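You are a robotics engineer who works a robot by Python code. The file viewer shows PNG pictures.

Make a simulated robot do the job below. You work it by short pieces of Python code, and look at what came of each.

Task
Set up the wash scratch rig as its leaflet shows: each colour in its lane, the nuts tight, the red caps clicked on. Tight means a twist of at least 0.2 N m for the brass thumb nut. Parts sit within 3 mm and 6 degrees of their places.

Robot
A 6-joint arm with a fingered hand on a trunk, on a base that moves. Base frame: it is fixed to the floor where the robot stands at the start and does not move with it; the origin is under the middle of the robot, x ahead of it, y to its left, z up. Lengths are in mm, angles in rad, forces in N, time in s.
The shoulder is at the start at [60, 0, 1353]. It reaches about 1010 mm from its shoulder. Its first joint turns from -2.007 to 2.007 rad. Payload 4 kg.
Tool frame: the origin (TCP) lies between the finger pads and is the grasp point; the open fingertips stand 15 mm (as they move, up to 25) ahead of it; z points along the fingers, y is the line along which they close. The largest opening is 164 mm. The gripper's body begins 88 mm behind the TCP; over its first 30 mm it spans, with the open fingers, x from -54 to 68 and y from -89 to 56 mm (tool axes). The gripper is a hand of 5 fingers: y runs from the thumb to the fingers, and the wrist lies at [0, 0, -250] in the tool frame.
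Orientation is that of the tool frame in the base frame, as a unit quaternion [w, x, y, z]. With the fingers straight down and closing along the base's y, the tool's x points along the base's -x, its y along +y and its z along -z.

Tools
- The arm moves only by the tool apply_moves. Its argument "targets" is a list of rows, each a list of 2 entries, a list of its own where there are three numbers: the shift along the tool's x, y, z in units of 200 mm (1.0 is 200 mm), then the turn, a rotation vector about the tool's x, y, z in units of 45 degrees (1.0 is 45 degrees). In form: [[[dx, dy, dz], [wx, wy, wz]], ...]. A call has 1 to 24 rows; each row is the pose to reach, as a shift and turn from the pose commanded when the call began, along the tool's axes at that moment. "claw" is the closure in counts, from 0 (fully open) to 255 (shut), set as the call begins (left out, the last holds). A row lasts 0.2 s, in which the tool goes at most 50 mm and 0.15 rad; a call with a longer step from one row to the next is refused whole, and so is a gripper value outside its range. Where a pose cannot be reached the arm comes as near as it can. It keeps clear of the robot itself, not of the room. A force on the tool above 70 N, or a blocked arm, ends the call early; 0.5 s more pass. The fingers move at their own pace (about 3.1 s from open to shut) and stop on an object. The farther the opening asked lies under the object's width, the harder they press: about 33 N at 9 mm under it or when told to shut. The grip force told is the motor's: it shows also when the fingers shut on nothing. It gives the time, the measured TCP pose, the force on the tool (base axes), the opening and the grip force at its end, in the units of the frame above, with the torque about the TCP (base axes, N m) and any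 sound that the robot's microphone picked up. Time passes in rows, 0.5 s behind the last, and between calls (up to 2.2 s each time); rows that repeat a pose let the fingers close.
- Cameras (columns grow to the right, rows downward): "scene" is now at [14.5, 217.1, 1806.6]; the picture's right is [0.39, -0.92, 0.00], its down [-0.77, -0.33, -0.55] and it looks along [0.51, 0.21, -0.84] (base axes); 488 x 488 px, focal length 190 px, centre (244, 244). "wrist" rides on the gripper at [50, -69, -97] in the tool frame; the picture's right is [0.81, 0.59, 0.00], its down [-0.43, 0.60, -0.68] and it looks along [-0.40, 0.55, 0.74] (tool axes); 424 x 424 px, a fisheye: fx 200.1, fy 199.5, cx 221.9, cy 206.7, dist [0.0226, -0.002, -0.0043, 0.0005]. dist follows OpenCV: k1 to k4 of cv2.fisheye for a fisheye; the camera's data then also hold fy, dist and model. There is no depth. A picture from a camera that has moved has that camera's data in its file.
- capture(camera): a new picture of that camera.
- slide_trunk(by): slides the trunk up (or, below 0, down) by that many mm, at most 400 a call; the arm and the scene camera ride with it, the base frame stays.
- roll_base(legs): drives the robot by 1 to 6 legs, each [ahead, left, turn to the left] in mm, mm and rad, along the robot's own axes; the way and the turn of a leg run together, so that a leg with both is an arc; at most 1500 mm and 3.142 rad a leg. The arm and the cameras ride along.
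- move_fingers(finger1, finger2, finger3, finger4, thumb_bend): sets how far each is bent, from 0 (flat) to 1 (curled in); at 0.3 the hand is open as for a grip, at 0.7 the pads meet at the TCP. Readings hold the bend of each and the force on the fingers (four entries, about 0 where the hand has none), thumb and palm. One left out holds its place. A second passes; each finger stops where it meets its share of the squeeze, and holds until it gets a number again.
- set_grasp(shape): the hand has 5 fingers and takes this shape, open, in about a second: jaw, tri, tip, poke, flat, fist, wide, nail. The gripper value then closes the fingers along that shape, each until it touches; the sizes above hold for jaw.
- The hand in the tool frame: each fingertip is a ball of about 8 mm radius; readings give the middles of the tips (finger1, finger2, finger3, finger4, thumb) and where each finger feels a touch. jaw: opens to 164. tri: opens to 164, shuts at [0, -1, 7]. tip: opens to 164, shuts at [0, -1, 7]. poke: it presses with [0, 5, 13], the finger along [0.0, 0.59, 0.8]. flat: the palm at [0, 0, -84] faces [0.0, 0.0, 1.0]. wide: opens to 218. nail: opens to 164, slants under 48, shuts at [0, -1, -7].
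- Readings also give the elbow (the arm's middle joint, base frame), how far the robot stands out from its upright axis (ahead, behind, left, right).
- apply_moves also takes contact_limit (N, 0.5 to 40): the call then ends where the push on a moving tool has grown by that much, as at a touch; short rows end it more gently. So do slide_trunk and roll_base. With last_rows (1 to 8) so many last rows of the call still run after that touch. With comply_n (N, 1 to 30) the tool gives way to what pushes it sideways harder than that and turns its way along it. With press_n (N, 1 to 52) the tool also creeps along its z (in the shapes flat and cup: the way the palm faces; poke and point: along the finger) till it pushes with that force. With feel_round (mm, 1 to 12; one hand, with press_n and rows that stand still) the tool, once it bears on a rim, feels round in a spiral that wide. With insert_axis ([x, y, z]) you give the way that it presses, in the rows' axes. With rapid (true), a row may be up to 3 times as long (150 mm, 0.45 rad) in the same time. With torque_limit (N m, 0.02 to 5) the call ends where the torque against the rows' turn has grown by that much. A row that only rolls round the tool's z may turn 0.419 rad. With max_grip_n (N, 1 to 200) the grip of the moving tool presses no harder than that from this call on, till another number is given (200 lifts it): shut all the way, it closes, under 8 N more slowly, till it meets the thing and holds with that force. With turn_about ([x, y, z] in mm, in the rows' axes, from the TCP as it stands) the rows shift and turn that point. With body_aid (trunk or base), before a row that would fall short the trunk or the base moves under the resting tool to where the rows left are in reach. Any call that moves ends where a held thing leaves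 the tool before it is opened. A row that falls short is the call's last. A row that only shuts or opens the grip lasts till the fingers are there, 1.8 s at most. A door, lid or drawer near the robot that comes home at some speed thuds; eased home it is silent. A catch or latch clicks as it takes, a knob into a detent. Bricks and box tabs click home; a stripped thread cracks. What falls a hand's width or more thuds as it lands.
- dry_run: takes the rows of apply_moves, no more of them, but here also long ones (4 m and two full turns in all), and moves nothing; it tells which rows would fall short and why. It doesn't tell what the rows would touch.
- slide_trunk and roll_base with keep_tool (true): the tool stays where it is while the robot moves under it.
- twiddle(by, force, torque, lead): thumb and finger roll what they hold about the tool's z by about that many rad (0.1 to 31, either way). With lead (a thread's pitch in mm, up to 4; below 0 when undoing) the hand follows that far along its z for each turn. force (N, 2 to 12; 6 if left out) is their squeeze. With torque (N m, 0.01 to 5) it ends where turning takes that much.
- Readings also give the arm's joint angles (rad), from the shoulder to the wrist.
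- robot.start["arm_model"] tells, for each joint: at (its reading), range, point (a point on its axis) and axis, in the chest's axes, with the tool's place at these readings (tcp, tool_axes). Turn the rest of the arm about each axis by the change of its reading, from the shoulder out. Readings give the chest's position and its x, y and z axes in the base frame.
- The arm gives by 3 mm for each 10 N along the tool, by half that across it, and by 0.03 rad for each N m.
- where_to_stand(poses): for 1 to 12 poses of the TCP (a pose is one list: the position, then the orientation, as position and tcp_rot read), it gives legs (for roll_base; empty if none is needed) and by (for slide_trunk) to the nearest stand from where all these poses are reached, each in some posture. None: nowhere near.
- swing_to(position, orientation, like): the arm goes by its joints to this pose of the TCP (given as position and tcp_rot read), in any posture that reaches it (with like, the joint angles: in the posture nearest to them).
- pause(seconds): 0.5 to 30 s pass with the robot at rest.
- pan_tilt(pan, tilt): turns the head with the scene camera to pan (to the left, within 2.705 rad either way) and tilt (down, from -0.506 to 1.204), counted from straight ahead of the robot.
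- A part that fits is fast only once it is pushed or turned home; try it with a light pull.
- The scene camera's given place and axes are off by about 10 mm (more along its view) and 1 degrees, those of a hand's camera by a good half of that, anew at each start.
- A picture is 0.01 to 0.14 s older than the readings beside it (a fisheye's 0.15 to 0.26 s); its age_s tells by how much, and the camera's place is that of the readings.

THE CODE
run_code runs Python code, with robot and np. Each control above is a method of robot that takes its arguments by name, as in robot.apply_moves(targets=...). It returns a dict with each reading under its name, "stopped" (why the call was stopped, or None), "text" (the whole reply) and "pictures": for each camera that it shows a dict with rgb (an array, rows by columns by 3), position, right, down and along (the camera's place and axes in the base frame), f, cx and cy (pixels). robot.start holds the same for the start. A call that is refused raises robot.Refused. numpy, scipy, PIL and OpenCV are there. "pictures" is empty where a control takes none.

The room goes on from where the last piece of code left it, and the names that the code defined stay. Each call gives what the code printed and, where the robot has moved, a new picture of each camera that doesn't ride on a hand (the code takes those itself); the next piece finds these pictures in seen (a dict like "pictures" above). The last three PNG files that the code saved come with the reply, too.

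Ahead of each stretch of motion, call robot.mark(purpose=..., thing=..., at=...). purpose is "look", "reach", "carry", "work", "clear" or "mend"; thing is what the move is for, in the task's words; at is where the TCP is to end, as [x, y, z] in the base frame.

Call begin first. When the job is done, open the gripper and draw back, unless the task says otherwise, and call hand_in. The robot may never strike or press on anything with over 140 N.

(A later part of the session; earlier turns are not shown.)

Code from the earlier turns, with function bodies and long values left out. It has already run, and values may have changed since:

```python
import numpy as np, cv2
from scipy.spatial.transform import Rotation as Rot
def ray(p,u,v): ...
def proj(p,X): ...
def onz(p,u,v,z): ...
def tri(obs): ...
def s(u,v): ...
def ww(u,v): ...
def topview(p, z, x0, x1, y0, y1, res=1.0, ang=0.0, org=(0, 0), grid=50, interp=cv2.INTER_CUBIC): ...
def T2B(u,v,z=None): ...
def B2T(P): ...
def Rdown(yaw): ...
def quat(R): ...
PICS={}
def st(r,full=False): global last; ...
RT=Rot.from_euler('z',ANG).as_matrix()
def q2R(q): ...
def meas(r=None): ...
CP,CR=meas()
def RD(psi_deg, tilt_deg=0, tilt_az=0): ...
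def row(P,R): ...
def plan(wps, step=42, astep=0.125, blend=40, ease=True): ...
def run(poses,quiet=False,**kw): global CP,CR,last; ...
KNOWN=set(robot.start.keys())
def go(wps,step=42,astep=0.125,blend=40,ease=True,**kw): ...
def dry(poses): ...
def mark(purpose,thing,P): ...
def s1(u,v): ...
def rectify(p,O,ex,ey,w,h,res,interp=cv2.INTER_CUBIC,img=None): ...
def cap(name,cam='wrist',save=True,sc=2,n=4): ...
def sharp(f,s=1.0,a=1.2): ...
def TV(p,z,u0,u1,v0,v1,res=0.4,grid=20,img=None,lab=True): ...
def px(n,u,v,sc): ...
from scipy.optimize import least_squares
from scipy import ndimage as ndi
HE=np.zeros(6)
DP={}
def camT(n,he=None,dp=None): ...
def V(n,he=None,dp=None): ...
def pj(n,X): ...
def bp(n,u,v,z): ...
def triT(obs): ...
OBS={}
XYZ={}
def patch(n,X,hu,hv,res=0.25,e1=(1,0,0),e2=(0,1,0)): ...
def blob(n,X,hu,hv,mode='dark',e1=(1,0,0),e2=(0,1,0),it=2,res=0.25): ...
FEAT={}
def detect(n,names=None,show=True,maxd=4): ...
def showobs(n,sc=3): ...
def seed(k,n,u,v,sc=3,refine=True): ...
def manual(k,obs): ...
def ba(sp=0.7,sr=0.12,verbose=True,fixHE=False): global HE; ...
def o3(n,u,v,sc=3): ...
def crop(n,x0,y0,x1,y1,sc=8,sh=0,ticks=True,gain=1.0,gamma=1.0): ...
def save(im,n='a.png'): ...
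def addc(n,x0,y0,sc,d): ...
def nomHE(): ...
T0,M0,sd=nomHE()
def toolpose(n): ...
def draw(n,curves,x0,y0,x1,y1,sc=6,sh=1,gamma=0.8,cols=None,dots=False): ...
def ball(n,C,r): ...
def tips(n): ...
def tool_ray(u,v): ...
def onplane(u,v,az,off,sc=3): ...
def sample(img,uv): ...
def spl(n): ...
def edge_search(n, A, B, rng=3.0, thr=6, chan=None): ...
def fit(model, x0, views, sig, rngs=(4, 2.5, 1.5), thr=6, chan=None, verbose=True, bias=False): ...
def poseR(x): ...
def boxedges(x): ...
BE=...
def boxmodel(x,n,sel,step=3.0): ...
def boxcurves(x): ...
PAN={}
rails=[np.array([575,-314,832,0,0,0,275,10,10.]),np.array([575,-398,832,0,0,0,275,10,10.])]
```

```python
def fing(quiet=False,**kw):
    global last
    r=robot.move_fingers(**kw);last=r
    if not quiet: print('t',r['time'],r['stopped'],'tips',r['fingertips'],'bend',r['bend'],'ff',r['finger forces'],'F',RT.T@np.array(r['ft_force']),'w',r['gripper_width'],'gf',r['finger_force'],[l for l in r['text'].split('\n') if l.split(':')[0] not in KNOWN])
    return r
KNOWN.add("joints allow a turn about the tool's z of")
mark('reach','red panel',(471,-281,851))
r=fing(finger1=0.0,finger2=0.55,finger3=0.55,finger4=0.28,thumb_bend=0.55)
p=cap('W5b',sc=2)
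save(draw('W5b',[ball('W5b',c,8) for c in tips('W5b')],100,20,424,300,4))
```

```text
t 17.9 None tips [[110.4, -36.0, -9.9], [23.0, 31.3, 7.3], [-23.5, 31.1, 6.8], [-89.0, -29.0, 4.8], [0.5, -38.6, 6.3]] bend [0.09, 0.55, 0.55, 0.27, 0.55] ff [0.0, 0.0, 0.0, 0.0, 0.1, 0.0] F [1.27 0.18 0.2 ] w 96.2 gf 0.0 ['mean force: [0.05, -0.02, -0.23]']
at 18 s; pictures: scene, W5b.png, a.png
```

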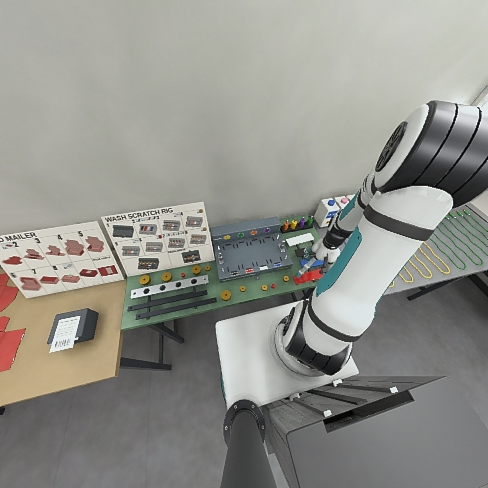

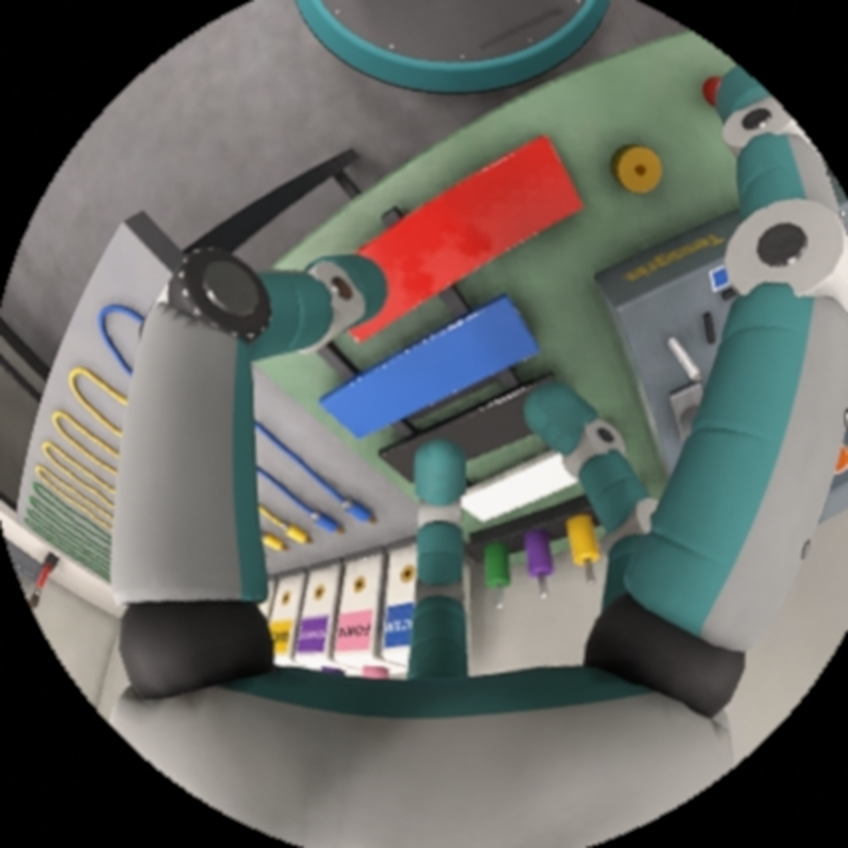

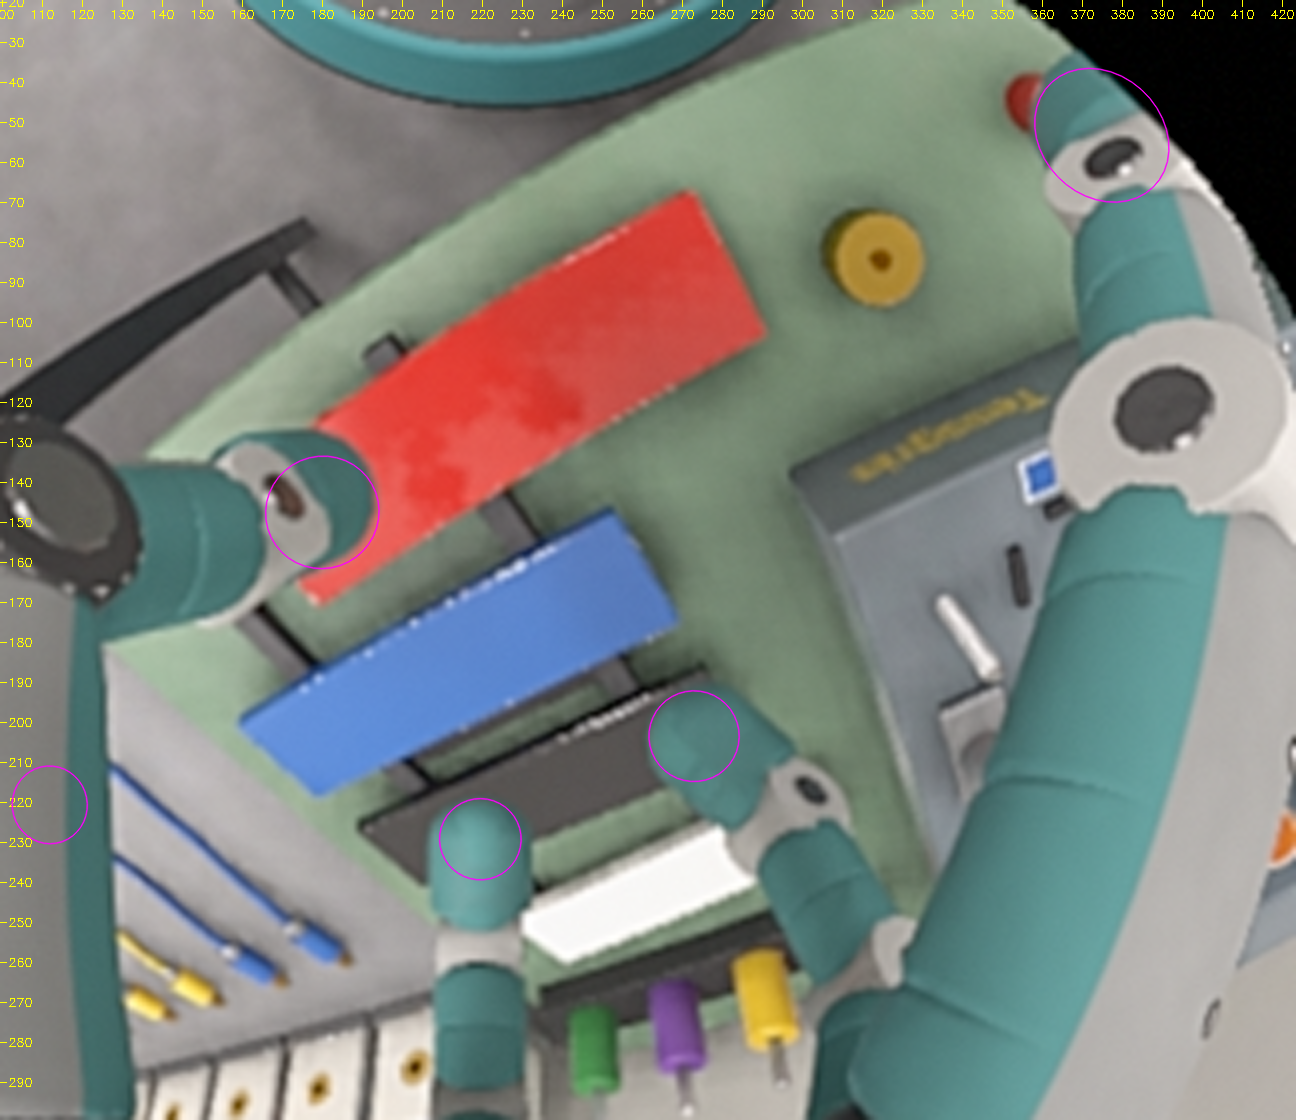

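```python
TN=np.array([50,-69,-97.])
def camT(n,he=None,dp=None):
    p=PICS[n];he=HE if he is None else he
    if 'base' not in p:
        o=RT.T@np.array(p['position']);M=RT.T@np.stack([p['right'],p['down'],p['along']],1)
        U,_,Vt=np.linalg.svd(M);M=U@Vt
        if p.get('model')=='fisheye' and 'R' in p:
            Rm=Rot.from_matrix(np.array([M@M0.T,p['R']])).mean().as_matrix()
            P=0.5*(o-M@M0.T@TN+p['tcp']);o=P+Rm@TN;M=Rm@M0
        p['base']=(o,M)
    o,M=p['base']
    if p.get('model')=='fisheye':
        o=o+M@he[:3];M=M@Rot.from_rotvec(he[3:]).as_matrix()
    dp=DP.get(n) if dp is None else dp
    if dp is not None:
        c=p.get('tcp',o);D=Rot.from_rotvec(dp[3:]).as_matrix();o=c+D@(o-c)+dp[:3];M=D@M
    return o,M
T0=TN.copy();PICS['W0']['R']=RT.T@q2R(robot.start['tcp_rot'])
ba(sp=0.6,sr=0.1)
def offs(n):
    P,R=toolpose(n);p=PICS[n];return P-p['cp'],np.degrees(Rot.from_matrix(R@p['cr'].T).as_rotvec())
for n in ['W2','W3','W4','W5']: print(n,*offs(n))
PAN['red']=fit(boxmodel,np.r_[PAN['red'][:4],0,-6.6,45,150,4],['W5','W4','W1','W0'],[5,5,5,3,0.3,2,0,0,0])
OFF=offs('W5')[0]
x=PAN['red'];Rg=poseR(x)@RD(0);Q=x[:3]+poseR(x)@[0,15,0];Pg=Q-Rg@[0,-3.3,7.5];print(Pg)
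fing(finger4=0.15)
go([(Pg-OFF+[0,0,45],Rg),(Pg-OFF+[0,0,16],Rg)],blend=15)
p=cap('W6',sc=3)
```

```text
HE [2.48 0.62 5.31] [-0.74 -0.25 -0.12] sd [0.68 2.1  2.12] [0.09 0.08 0.09] cost 80.63340556455702 guide z 864.5030372939948
W0 27 rms 0.39 dp [ 0.41  0.15 -0.09] [0.04 0.06 0.06] [('Rfr', np.float64(1.0))]
W1 37 rms 0.22 dp [-0.27 -0.28  0.04] [ 0.01 -0.03 -0.07] []
W2 9 rms 0.13 dp [-0.06 -0.3  -0.11] [-0.06 -0.01 -0.06] []
W3 19 rms 0.19 dp [0.53 0.23 0.56] [ 0.06 -0.07  0.09] []
W4 35 rms 0.32 dp [-0.64  0.77 -0.07] [ 0.03 -0.   -0.03] [('Rfr', np.float64(1.5))]
W5 16 rms 0.24 dp [ 0.02 -0.59 -0.33] [-0.04  0.07 -0.01] []
W2 [ 0.26 -1.83 -0.93] [-0.21  0.01  0.19]
W3 [-1.71 -1.    1.19] [-0.11  0.05  0.09]
W4 [-0.82 -2.22  2.3 ] [ 0.06  0.06 -0.07]
W5 [-1.67 -3.09  1.63] [-0.17  0.12  0.35]
x [ 467.06 -295.47  834.49   -0.15    0.06   -6.87   45.    150.      4.  ] sd [0.1  0.2  0.28 0.13 0.29 0.33 0.   0.   0.  ] [('W5', 111, 0.14), ('W4', 98, 0.39), ('W1', 35, 0.4), ('W0', 126, 0.25)]
[ 470.4  -279.69  840.14]
t 18.8 None tips [[110.4, -36.0, -9.9], [23.0, 31.3, 7.3], [-23.5, 31.1, 6.8], [-103.1, -33.8, -4.2], [0.5, -38.6, 6.3]] bend [0.09, 0.55, 0.55, 0.15, 0.55] ff [0.0, 0.0, 0.1, 0.0, 0.0, 0.0] F [-0.54 -1.31  2.  ] w 96.6 gf 0.0 ['mean force: [0.03, -0.26, -0.16]']
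t 20.3 stop None pos [ 470.37 -279.81  855.8 ] err [-1.7  -3.21  1.29] rerr(deg) [-0.03  0.22 -0.13] F [ 1.06  0.42 -0.6 ] Tq [ 0.01  0.02 -0.01] w 96.6 gf 0.1
at 20 s; pictures: scene, W6.png
```

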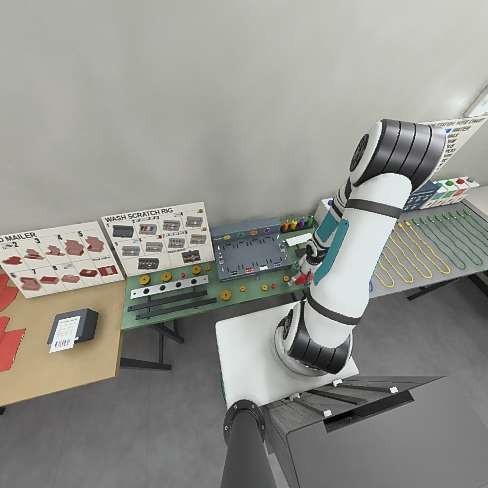

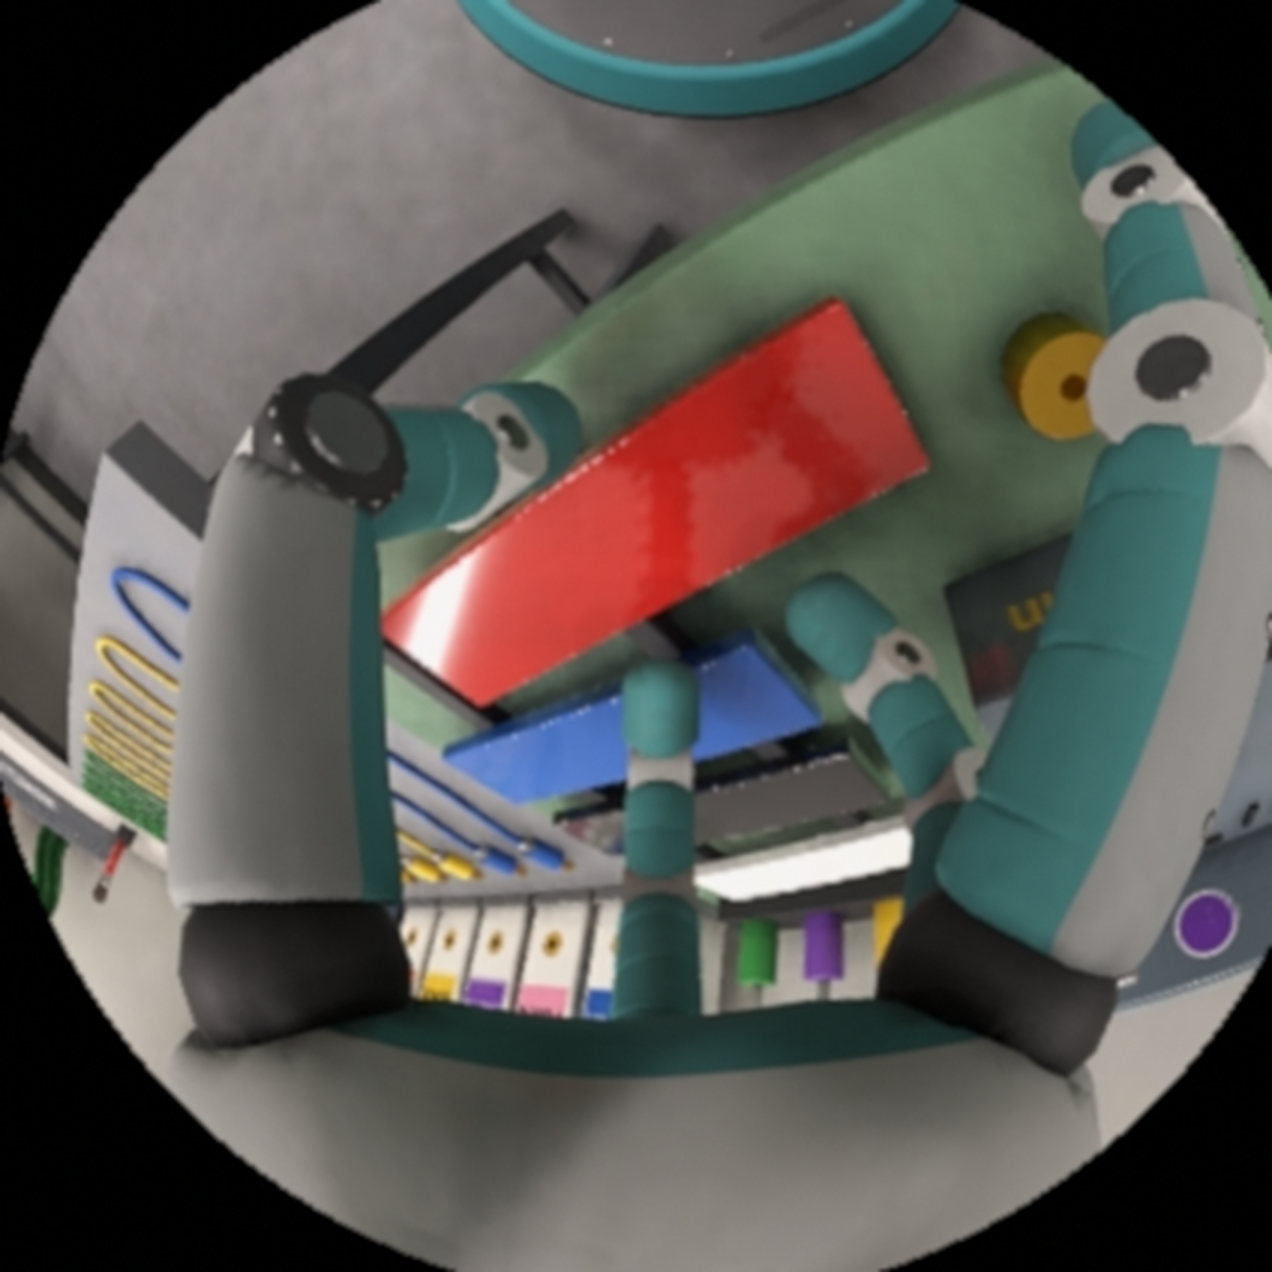

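```python
save(draw('W6',sum([boxcurves(x) for x in list(PAN.values())],[])+[ball('W6',c,8) for c in tips('W6')],110,85,390,325,5))
print(pj('W6',XYZ['st3']),pj('W6',XYZ['nA']))
```

```text
[401.63 306.9 ] [357.42 126.7 ]
at 20 s; pictures: a.png
```

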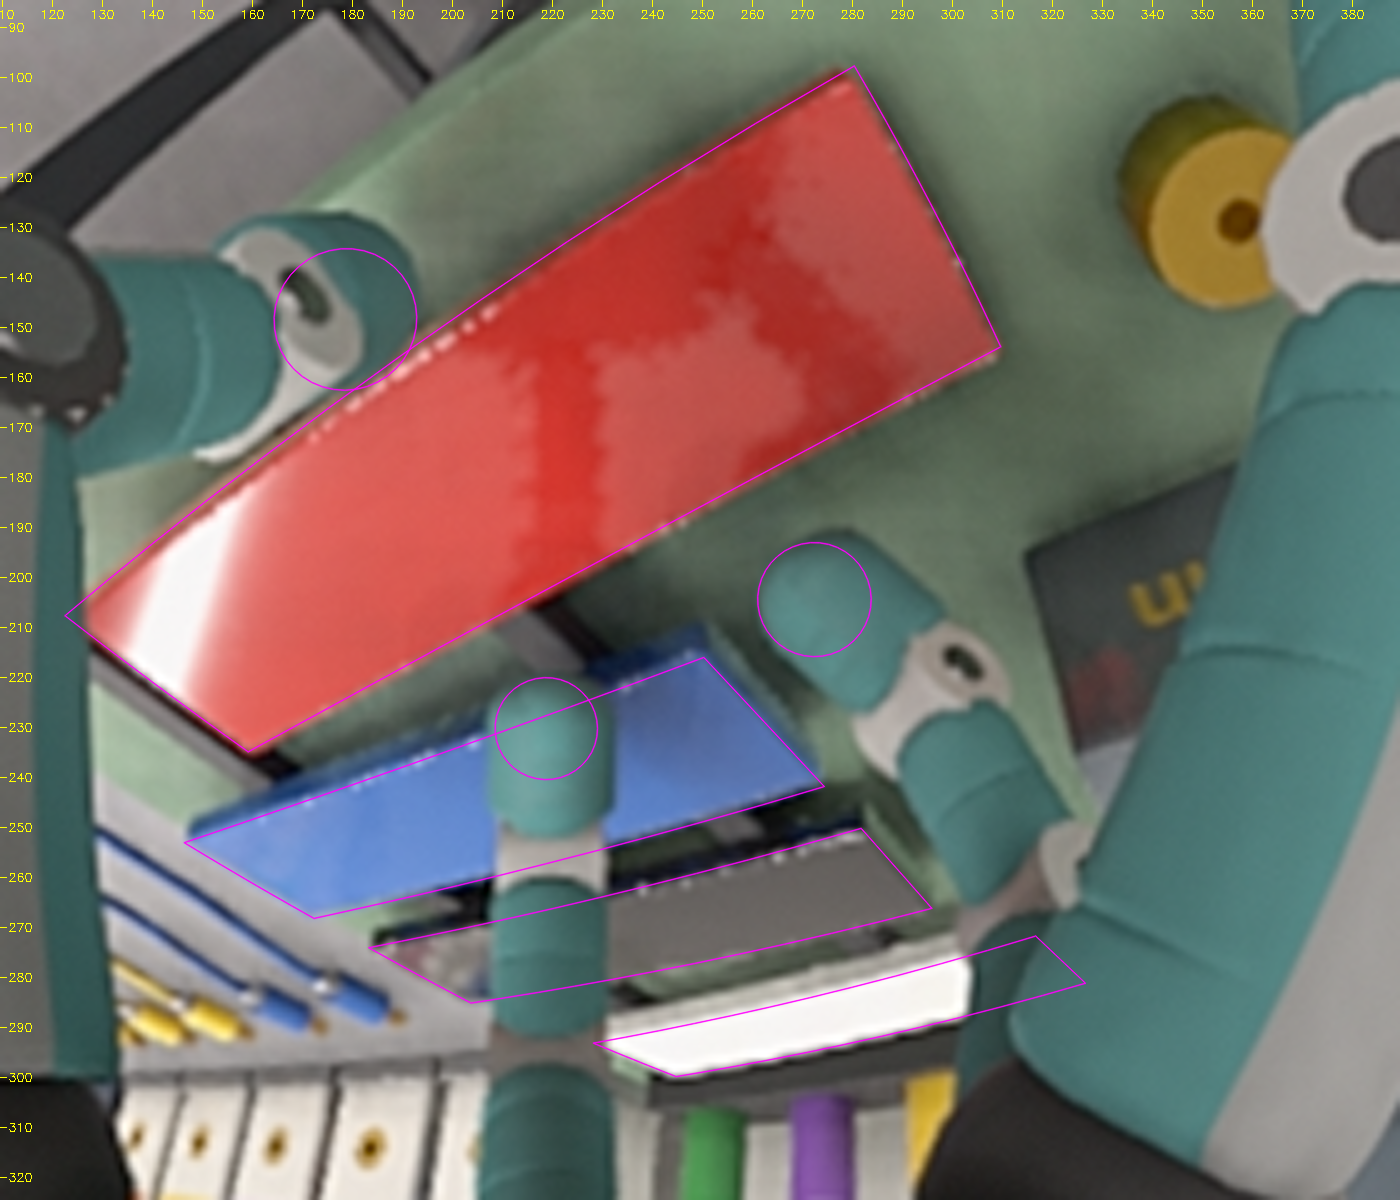

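```python
addc('W6',110,85,5,dict(Rfl=(846,84),Rbl=(1000,356),Rbr=(250,752),Bfl=(706,657),Bbl=(819,783),Bfr=(189,838),Kfl=(862,834),Hbr=(679,1075),nA=(1240,220)))
seed('st3','W6',1207,922)
OBS['Rfr'].pop('W4')
ba(sp=0.6,sr=0.1)
for nm,vs in [('red',['W6','W5','W4']),('blue',['W6','W5','W4']),('black',['W6','W5','W1']),('white',['W6','W5','W1'])]:
    x=PAN[nm].copy();x[4]=0;x[6:]=[45,150,6]
    if nm!='red':x[5]=0
    PAN[nm]=fit(boxmodel,x,vs,[5,5,5,3,0.1,2 if nm=='red' else 0.1,1,1,1.5])
save(draw('W6',sum([boxcurves(x) for x in list(PAN.values())],[])+[ball('W6',c,8) for c in tips('W6')],110,85,390,325,5))
P,R=toolpose('W6');x=PAN['red'];print('panel in tool',R.T@(x[:3]-P),np.degrees(Rot.from_matrix(R.T@poseR(x)@RD(0)).as_rotvec()),offs('W6'))
```

```text
no refine st3 W6
HE [2.38 2.31 3.45] [-0.74 -0.22 -0.19] sd [0.62 1.98 1.82] [0.09 0.08 0.08] cost 95.28521446283835 guide z 867.3249337855726
W0 26 rms 0.36 dp [0.5  0.19 0.01] [0.03 0.03 0.04] []
W1 37 rms 0.22 dp [-0.35 -0.2   0.21] [ 0.   -0.02 -0.02] []
W2 9 rms 0.13 dp [-0.02 -0.28 -0.1 ] [-0.07 -0.01 -0.04] []
W3 19 rms 0.20 dp [0.46 0.08 0.58] [ 0.05 -0.05  0.12] []
W4 34 rms 0.26 dp [-0.64  0.56  0.12] [0.06 0.06 0.07] []
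W5 16 rms 0.37 dp [ 0.65 -0.81 -0.18] [-0.01  0.05 -0.01] []
W6 10 rms 0.38 dp [-0.61  0.46 -0.65] [-0.07 -0.05 -0.17] []
x [ 467.47 -295.8   836.62    0.22   -0.01   -6.26   44.78  150.17    0.44] sd [0.1  0.27 0.26 0.13 0.1  0.24 0.28 0.5  0.7 ] [('W6', 123, 0.2), ('W5', 109, 0.21), ('W4', 98, 0.22)]
x [ 535.63 -357.23  837.77    0.21   -0.01    0.03   45.81  149.76    6.82] sd [0.15 0.24 0.24 0.15 0.1  0.09 0.31 0.45 0.38] [('W6', 114, 0.26), ('W5', 93, 0.24), ('W4', 100, 0.14)]
x [ 602.14 -356.18  838.31    0.34   -0.02    0.06   43.82  149.36    6.92] sd [0.23 0.27 0.29 0.22 0.1  0.09 0.36 0.49 0.4 ] [('W6', 91, 0.28), ('W5', 82, 0.15), ('W1', 45, 0.28)]
x [ 682.85 -336.63  838.61    5.84   -0.01    0.02   44.42  149.64    8.36] sd [0.14 0.27 0.2  0.15 0.1  0.09 0.24 0.49 0.28] [('W6', 97, 0.13), ('W5', 92, 0.12), ('W1', 108, 0.11)]
panel in tool [-13.67  -2.    20.74] [-0.27  0.71 -0.59] (array([-2.43, -3.13,  1.03]), array([-0.1 ,  0.14, -0.24]))
at 20 s; pictures: a.png
```

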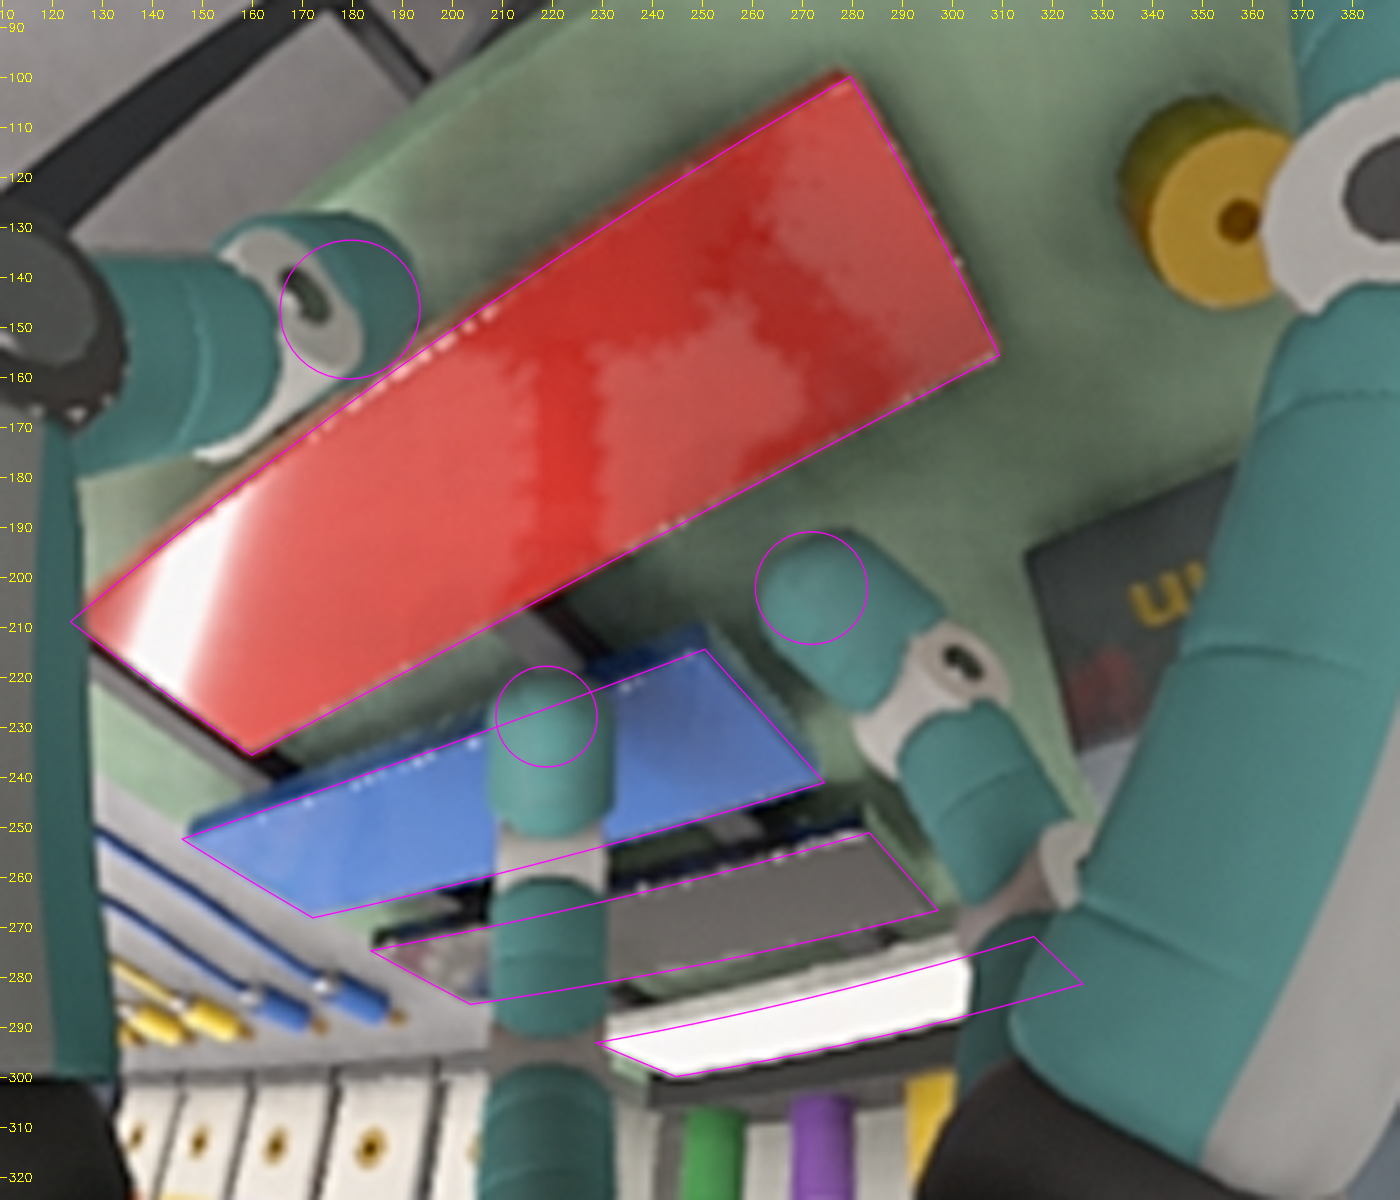

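```python
Pn=CP+CR@[0,0.7,15]
go([(Pn,CR)],step=8,contact_limit=4,max_grip_n=14)
fing(finger2=0.68,finger3=0.68,thumb_bend=0.68)
p=cap('W7',sc=3)
```

```text
t 21.7 stop None pos [ 471.27 -279.65  842.  ] err [-1.48 -1.26  2.39] rerr(deg) [-0.13  0.17 -0.12] F [-0.05 -0.67  1.2 ] Tq [-0.05  0.01  0.02] w 96.6 gf 0.7
   ['touch: [-, -, [-25.0, 27.8, 15.4], -, -]']
t 23.0 None tips [[110.4, -36.0, -9.9], [19.5, 27.8, 10.6], [-20.1, 28.9, 8.5], [-103.1, -33.8, -4.2], [-0.2, -27.9, 13.1]] bend [0.09, 0.56, 0.56, 0.15, 0.66] ff [0.1, 7.8, 1.5, 0.1, 6.7, 0.0] F [-1.15 -0.37  8.4 ] w 97.7 gf 7.2 ['mean force: [-0.04, -0.44, 3.17]', 'touch: [-, [20.8, 23.7, 15.0], [-20.9, 22.7, 8.8], -, [-0.3, -22.2, 13.3]]']
at 23 s; pictures: scene, W7.png
```

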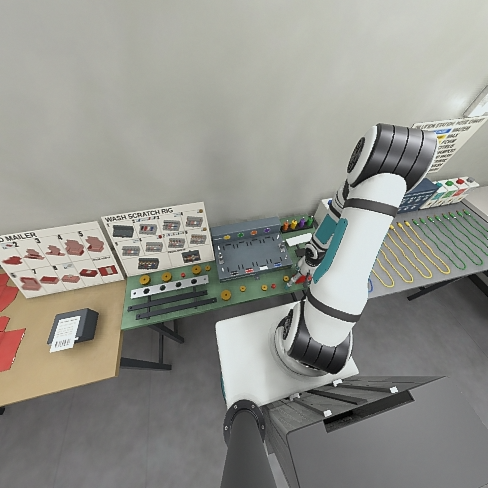

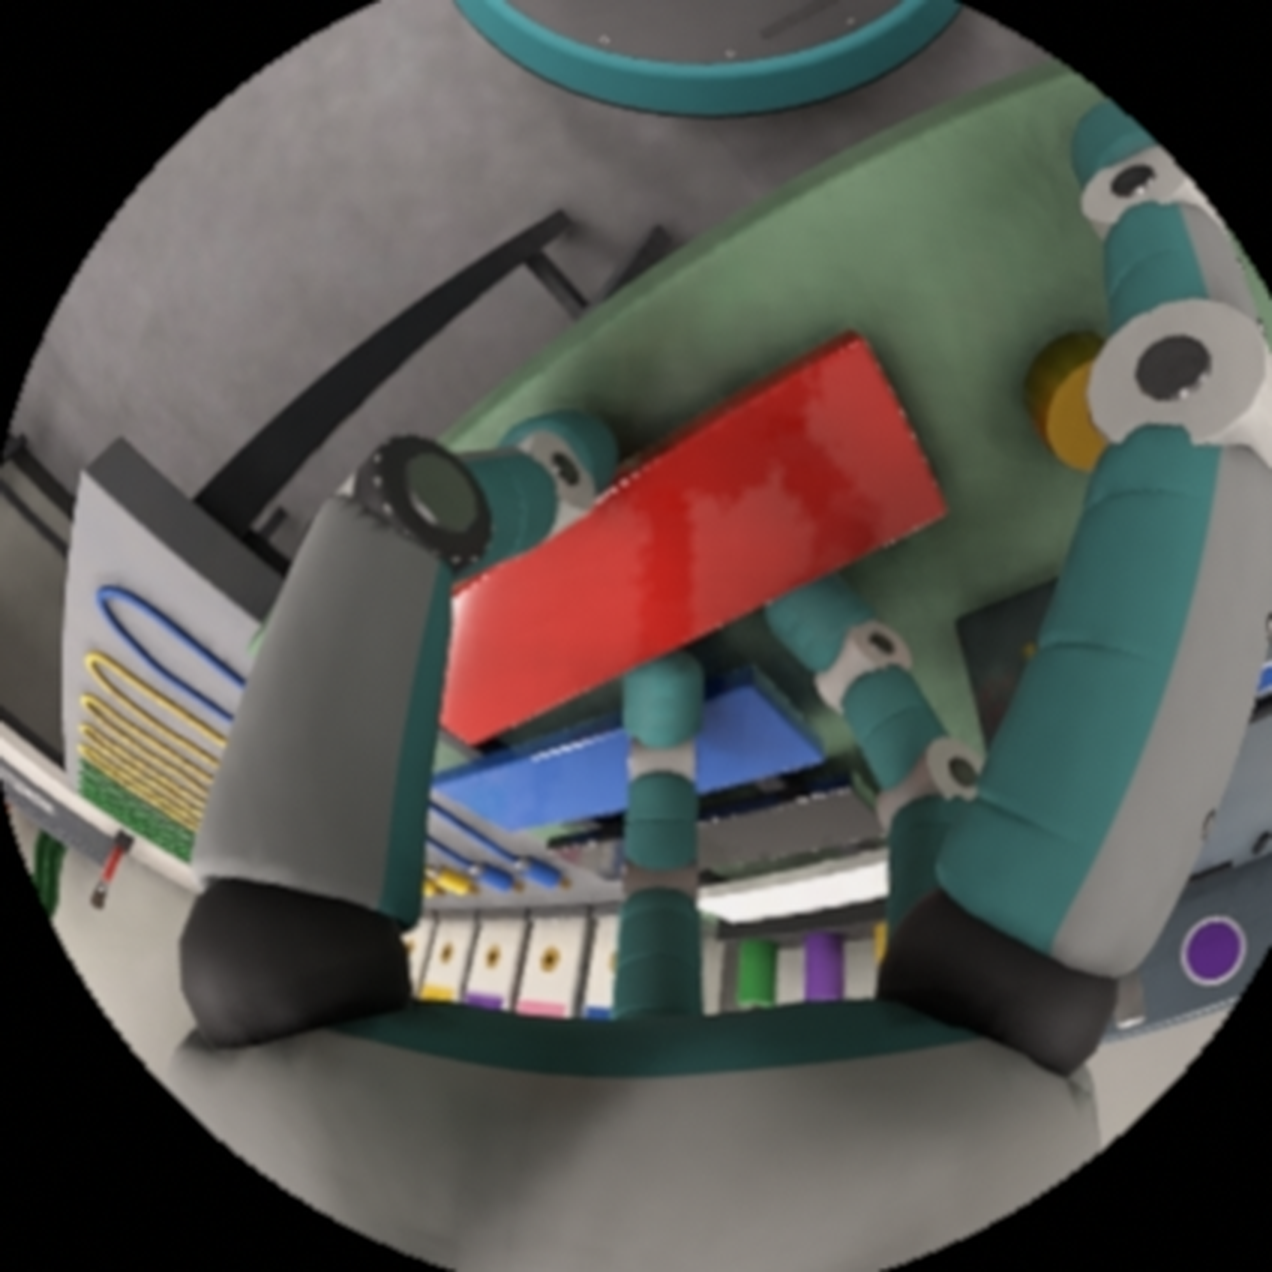

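```python
def hand(r=None):
    r=r or last
    print('tips',r['fingertips'],'bend',r['bend'],'ff',r['finger forces'])
mark('carry','red panel',(616,-17,880))
go([(CP+[0,0,30],CR)],step=12);hand()
p=cap('W8',sc=3)
```

```text
t 24.4 stop None pos [ 470.23 -279.85  870.2 ] err [-2.52 -1.45  0.59] rerr(deg) [0.07 0.29 0.03] F [ 0.82  0.21 -0.8 ] Tq [0.01 0.03 0.  ] w 97.8 gf 12.0
   ['touch: [-, [20.0, 31.3, 11.6], [-18.5, 31.6, 11.5], -, [-0.4, -14.0, 8.9]]']
tips [[110.4, -36.0, -9.9], [19.9, 36.3, 13.2], [-18.7, 36.9, 10.7], [-103.1, -33.8, -4.2], [-0.5, -19.5, 8.5]] bend [0.09, 0.52, 0.53, 0.15, 0.66] ff [0.1, 6.3, 5.7, 0.0, 12.5, 0.1]
at 24 s; pictures: scene, W8.png
```

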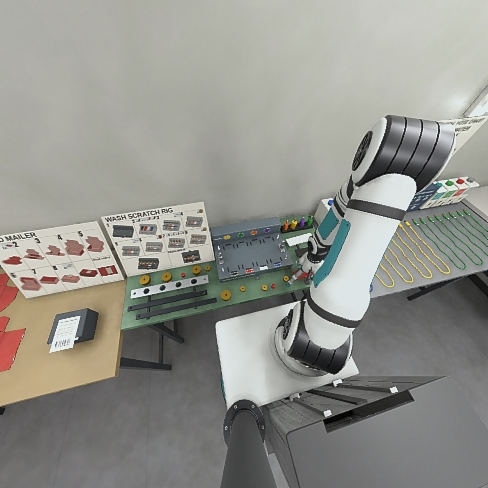

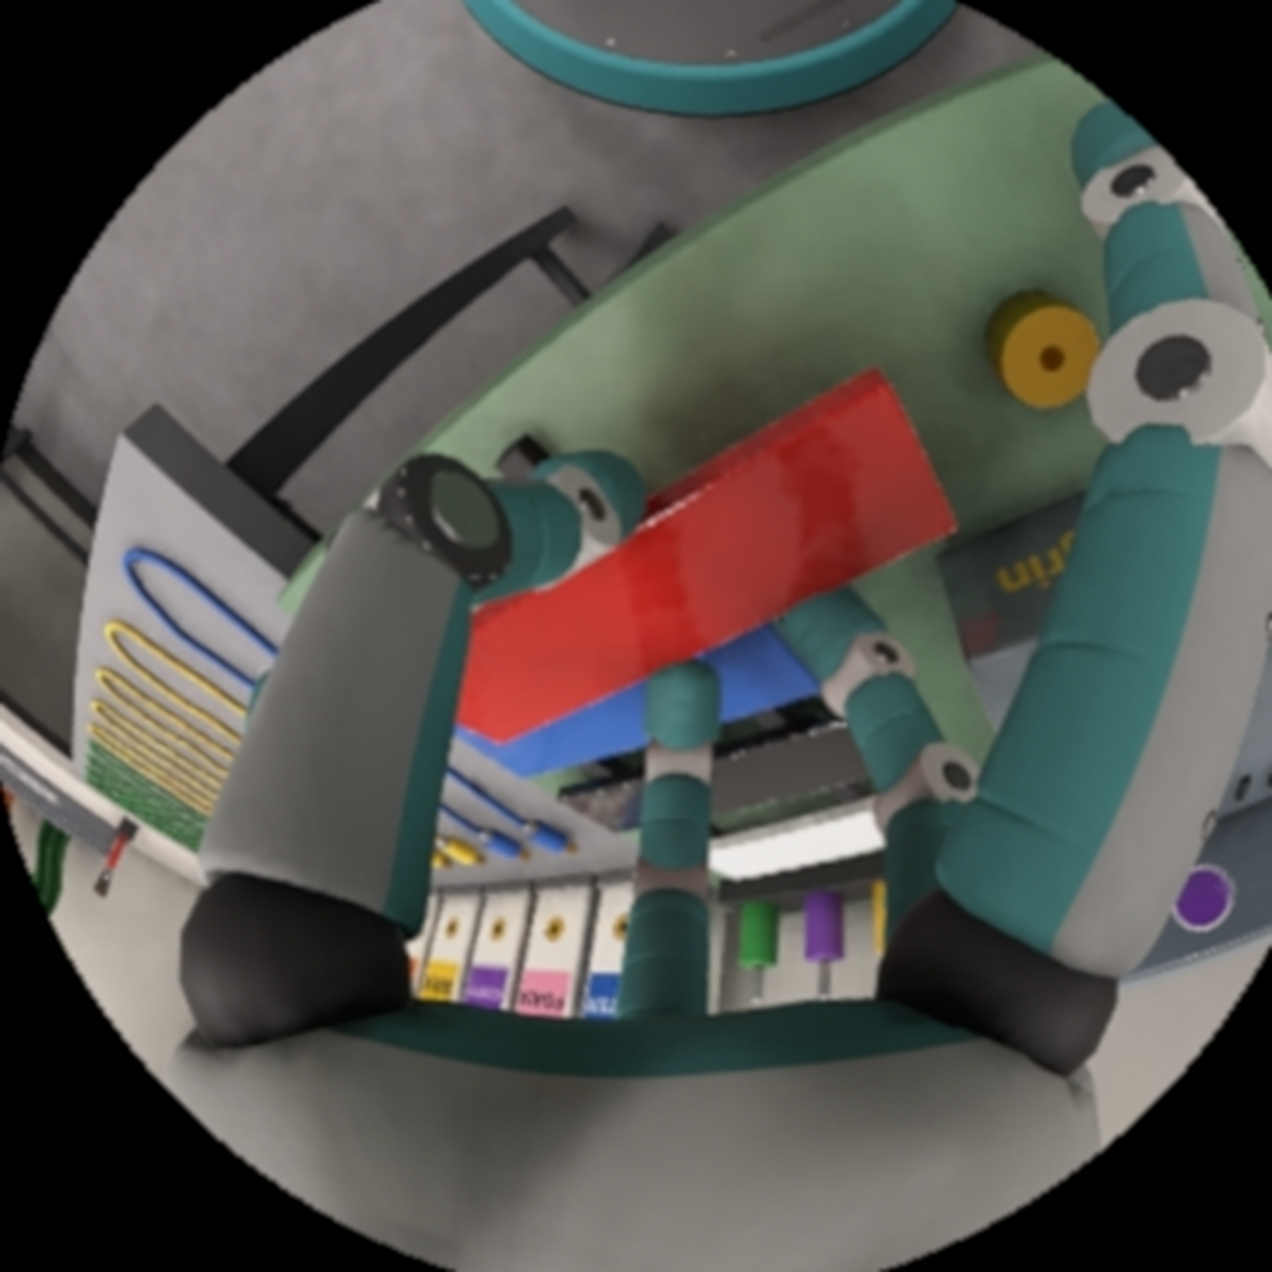

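```python
def held2x(n,c,Rh):
    P,R=toolpose(n);return np.r_[P+R@np.asarray(c,float),Rot.from_matrix(R@Rh).as_euler('ZYX',degrees=True)]
def x2held(n,x):
    P,R=toolpose(n);return R.T@(x[:3]-P),R.T@poseR(x)
RH0=RD(0).T
def pnp(n,pts,uv,x0):
    f=lambda x:(pj(n,x[:3]+np.array(pts)@poseR(x).T)-uv).ravel()
    s_=least_squares(f,x0);return s_.x,s_.fun
def polymask(n,polys,sc=3):
    m=np.zeros((424,424),np.uint8)
    for q in polys: cv2.fillPoly(m,[(np.array(q)/sc).round().astype(np.int32)],1)
    PICS[n]['mask']=cv2.dilate(m,np.ones((5,5),np.uint8))>0
polymask('W8',[[(430,450),(600,445),(650,490),(630,545),(475,615),(455,760),(420,930),(200,870),(350,500)],[(645,660),(722,660),(722,760),(645,760)],[(775,612),(840,580),(915,660),(840,710)]])
x0=np.r_[held2x('W8',[-13.7,8.6,7],RH0),45,150,6]
x=fit(boxmodel,x0,['W8'],[5,5,3,3,8,3,0,0,0],rngs=(6,4,2.5,1.5),chan=[1,-1,0])
c,Rh=x2held('W8',x);print(c,np.degrees(Rot.from_matrix(Rh@RH0.T).as_rotvec()))
save(draw('W8',boxcurves(x)+[ball('W8',c,8) for c in tips('W8')],130,105,340,265,6))
```

```text
x [ 479.18 -295.47  864.5    -0.07    9.06   -5.02   45.    150.      6.  ] sd [0.49 0.11 0.98 0.38 1.09 0.46 0.   0.   0.  ] [('W8', 68, 0.06)]
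[-14.44   9.26   7.9 ] [ 8.66  1.81 -1.01]
at 24 s; pictures: a.png
```

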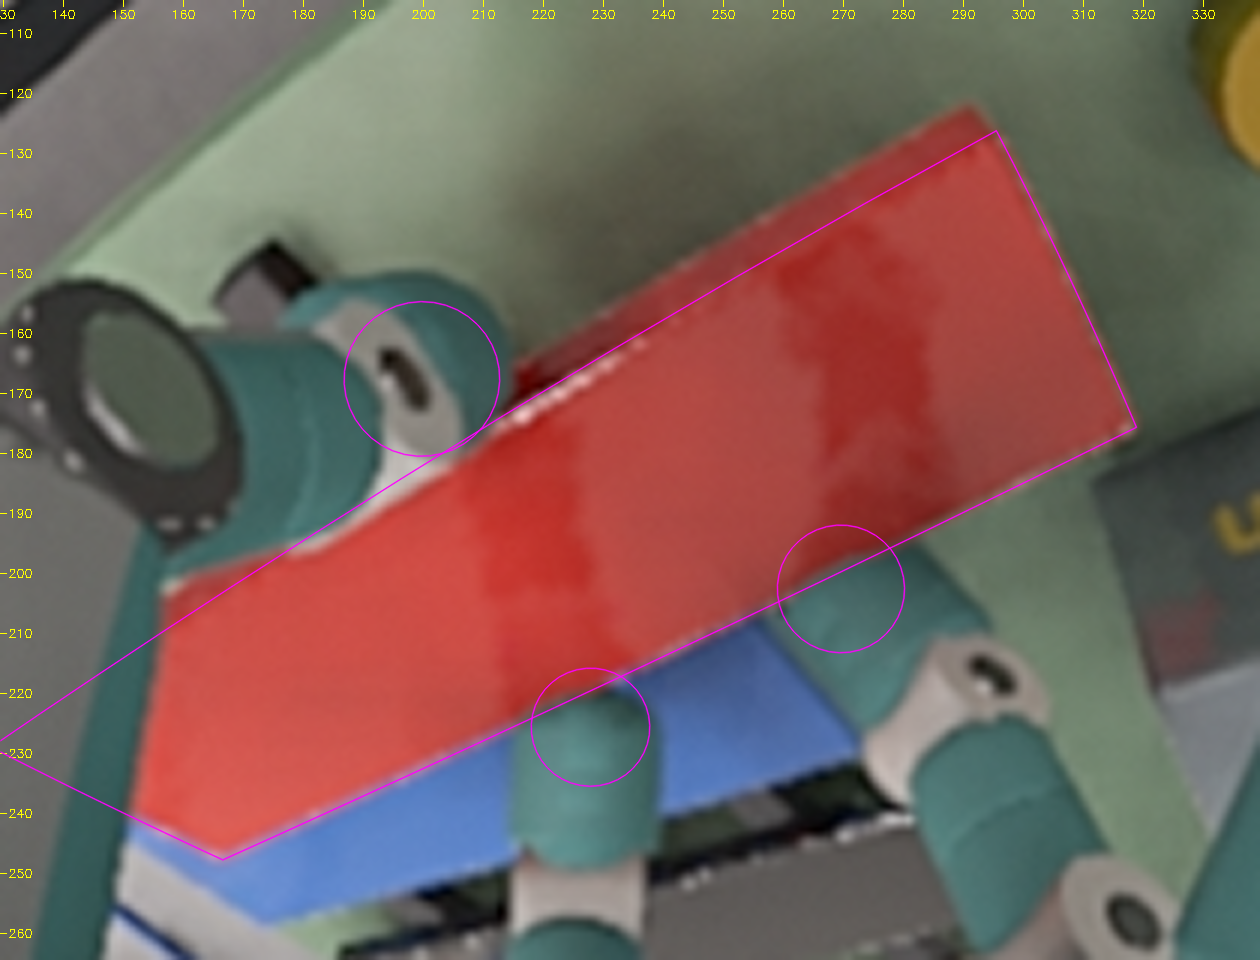

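```python
def lanes_():
    out=[]
    for i in range(4):
        g=[XYZ.get('g%d%d%d'%(i,j,k)) for j in (0,1) for k in (0,1)]
        if any(a is None for a in g): out.append(None);continue
        g=np.array(g);d=g[2:].mean(0)-g[:2].mean(0);out.append((g.mean(0),np.degrees(np.arctan2(d[1],d[0]))))
    return out
print(lanes_())
HC,HR=c,Rh
def tool_for(Xo,Ro,c=None,Rh=None):
    c=HC if c is None else c;Rh=HR if Rh is None else Rh
    R=Ro@Rh.T;return np.asarray(Xo,float)-R@c,R
def Rz(d): return Rot.from_euler('z',d,degrees=True).as_matrix()
OFF=np.array([-1.5,-2,1.2])
P,R=tool_for([630,-17.5,905],Rz(90.5));print(P)
pp=plan([((478,-275,950),RD(12)),((590,-90,965),RD(70)),(P-OFF+[0,0,45],R),(P-OFF,R)],step=38,astep=0.14)
print(len(pp));run(pp);hand()
p=cap('W9',sc=3)
```

```text
[(array([631.08,  53.18, 867.32]), np.float64(0.3858755865546264)), (array([631.73, -16.88, 867.33]), np.float64(0.4238303899286082)), (array([632.1 , -86.83, 867.33]), np.float64(0.32027029436592286)), None]
[615.26 -27.68 910.98]
15
t 27.7 stop None pos [612.55 -28.13 910.8 ] err [-4.21 -2.45  1.02] rerr(deg) [-0.13  0.36  0.25] F [-4.87 -2.92  2.3 ] Tq [-0.04  0.03  0.04] w 99.1 gf 6.6
   ['touch: [-, [27.9, 32.9, 13.2], -, -, [1.6, -4.7, 7.8]]']
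tips [[110.4, -36.0, -9.9], [30.0, 37.9, 13.2], [-18.0, 27.5, 8.4], [-103.1, -33.8, -4.2], [-0.3, -8.5, 6.0]] bend [0.09, 0.49, 0.58, 0.15, 0.68] ff [0.1, 5.7, 0.0, 0.0, 6.8, 0.1]
at 28 s; pictures: scene, W9.png
```

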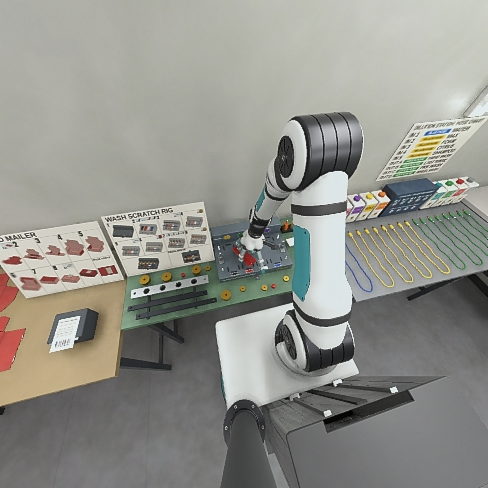

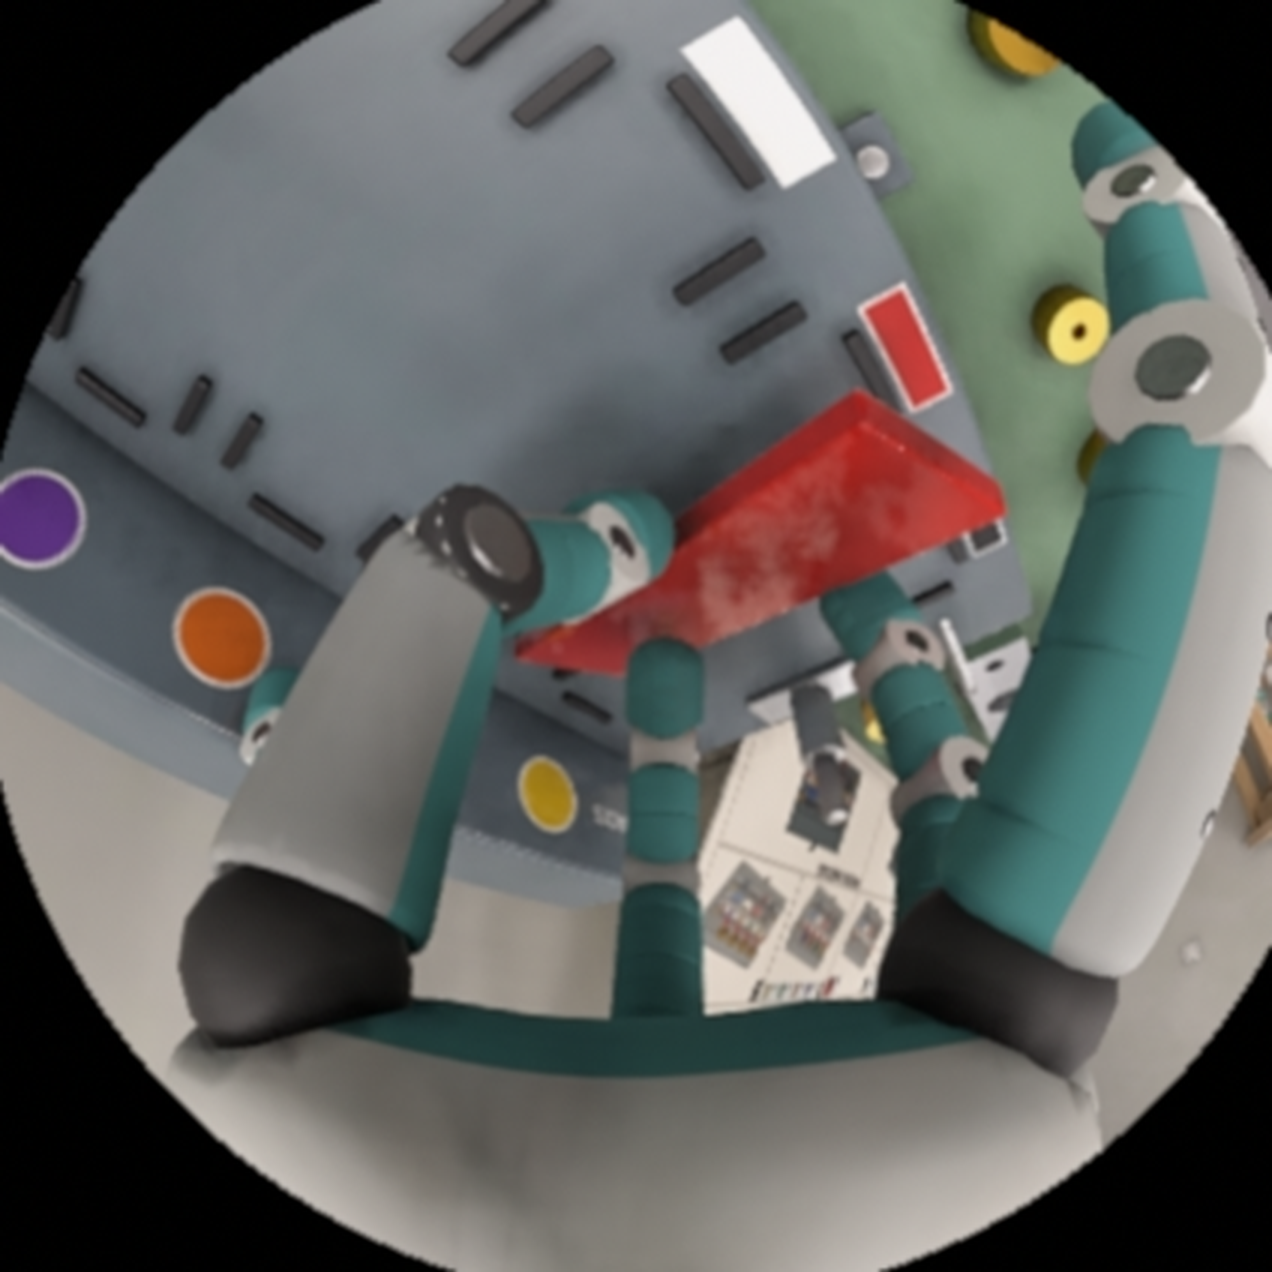

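```python
FEAT['e00']=((552.5,53,866),8,20,'dark');FEAT['e10']=((553,-17,866),8,20,'dark');FEAT['e20']=((553.5,-87,866),8,20,'dark');FEAT['e30']=((554,-157,866),8,20,'dark')
for k in ['e00','e10','e20','e30']: FEAT.pop(k)
print(detect('W9',['g101','g200','g201','g300','g310','g211','e31','e21','st0','st2','lab1','e01'],maxd=6))
seed('nC','W9',1078,331);seed('bolt','W9',873,161);seed('bolt','W1',919,357);seed('bolt','W4',571,139);seed('st3','W9',36,519,refine=False)
ba(sp=0.6,sr=0.1)
save(showobs('W9'),'b.png')
save(crop('W9',150,110,350,260,7,sh=1,gamma=0.7))
```

```text
['e01', 'st0', 'g101', 'g200', 'g201', 'g211', 'e21', 'st2', 'g310', 'e31', 'lab1']
HE [2.25 2.58 3.29] [-0.7  -0.22 -0.19] sd [0.49 1.9  1.61] [0.07 0.08 0.07] cost 111.28052692718434 guide z 866.8957457575472
W0 27 rms 0.36 dp [ 0.46  0.21 -0.02] [0.01 0.04 0.04] []
W1 38 rms 0.22 dp [-0.45 -0.16 -0.12] [-0.01  0.   -0.02] []
W2 9 rms 0.12 dp [-0.   -0.19 -0.24] [-0.03 -0.01 -0.04] []
W3 19 rms 0.22 dp [0.43 0.28 0.34] [ 0.1  -0.05  0.13] []
W4 35 rms 0.28 dp [-0.65  0.6  -0.27] [0.06 0.07 0.08] []
W5 16 rms 0.38 dp [ 0.66 -0.87 -0.37] [-0.04  0.07 -0.02] [('Kfl', np.float64(0.8))]
W6 10 rms 0.39 dp [-0.75  0.36 -0.85] [-0.06 -0.05 -0.16] []
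W9 14 rms 0.22 dp [ 0.3  -0.21  1.53] [ 0.02 -0.07 -0.03] []
at 28 s; pictures: b.png, a.png
```

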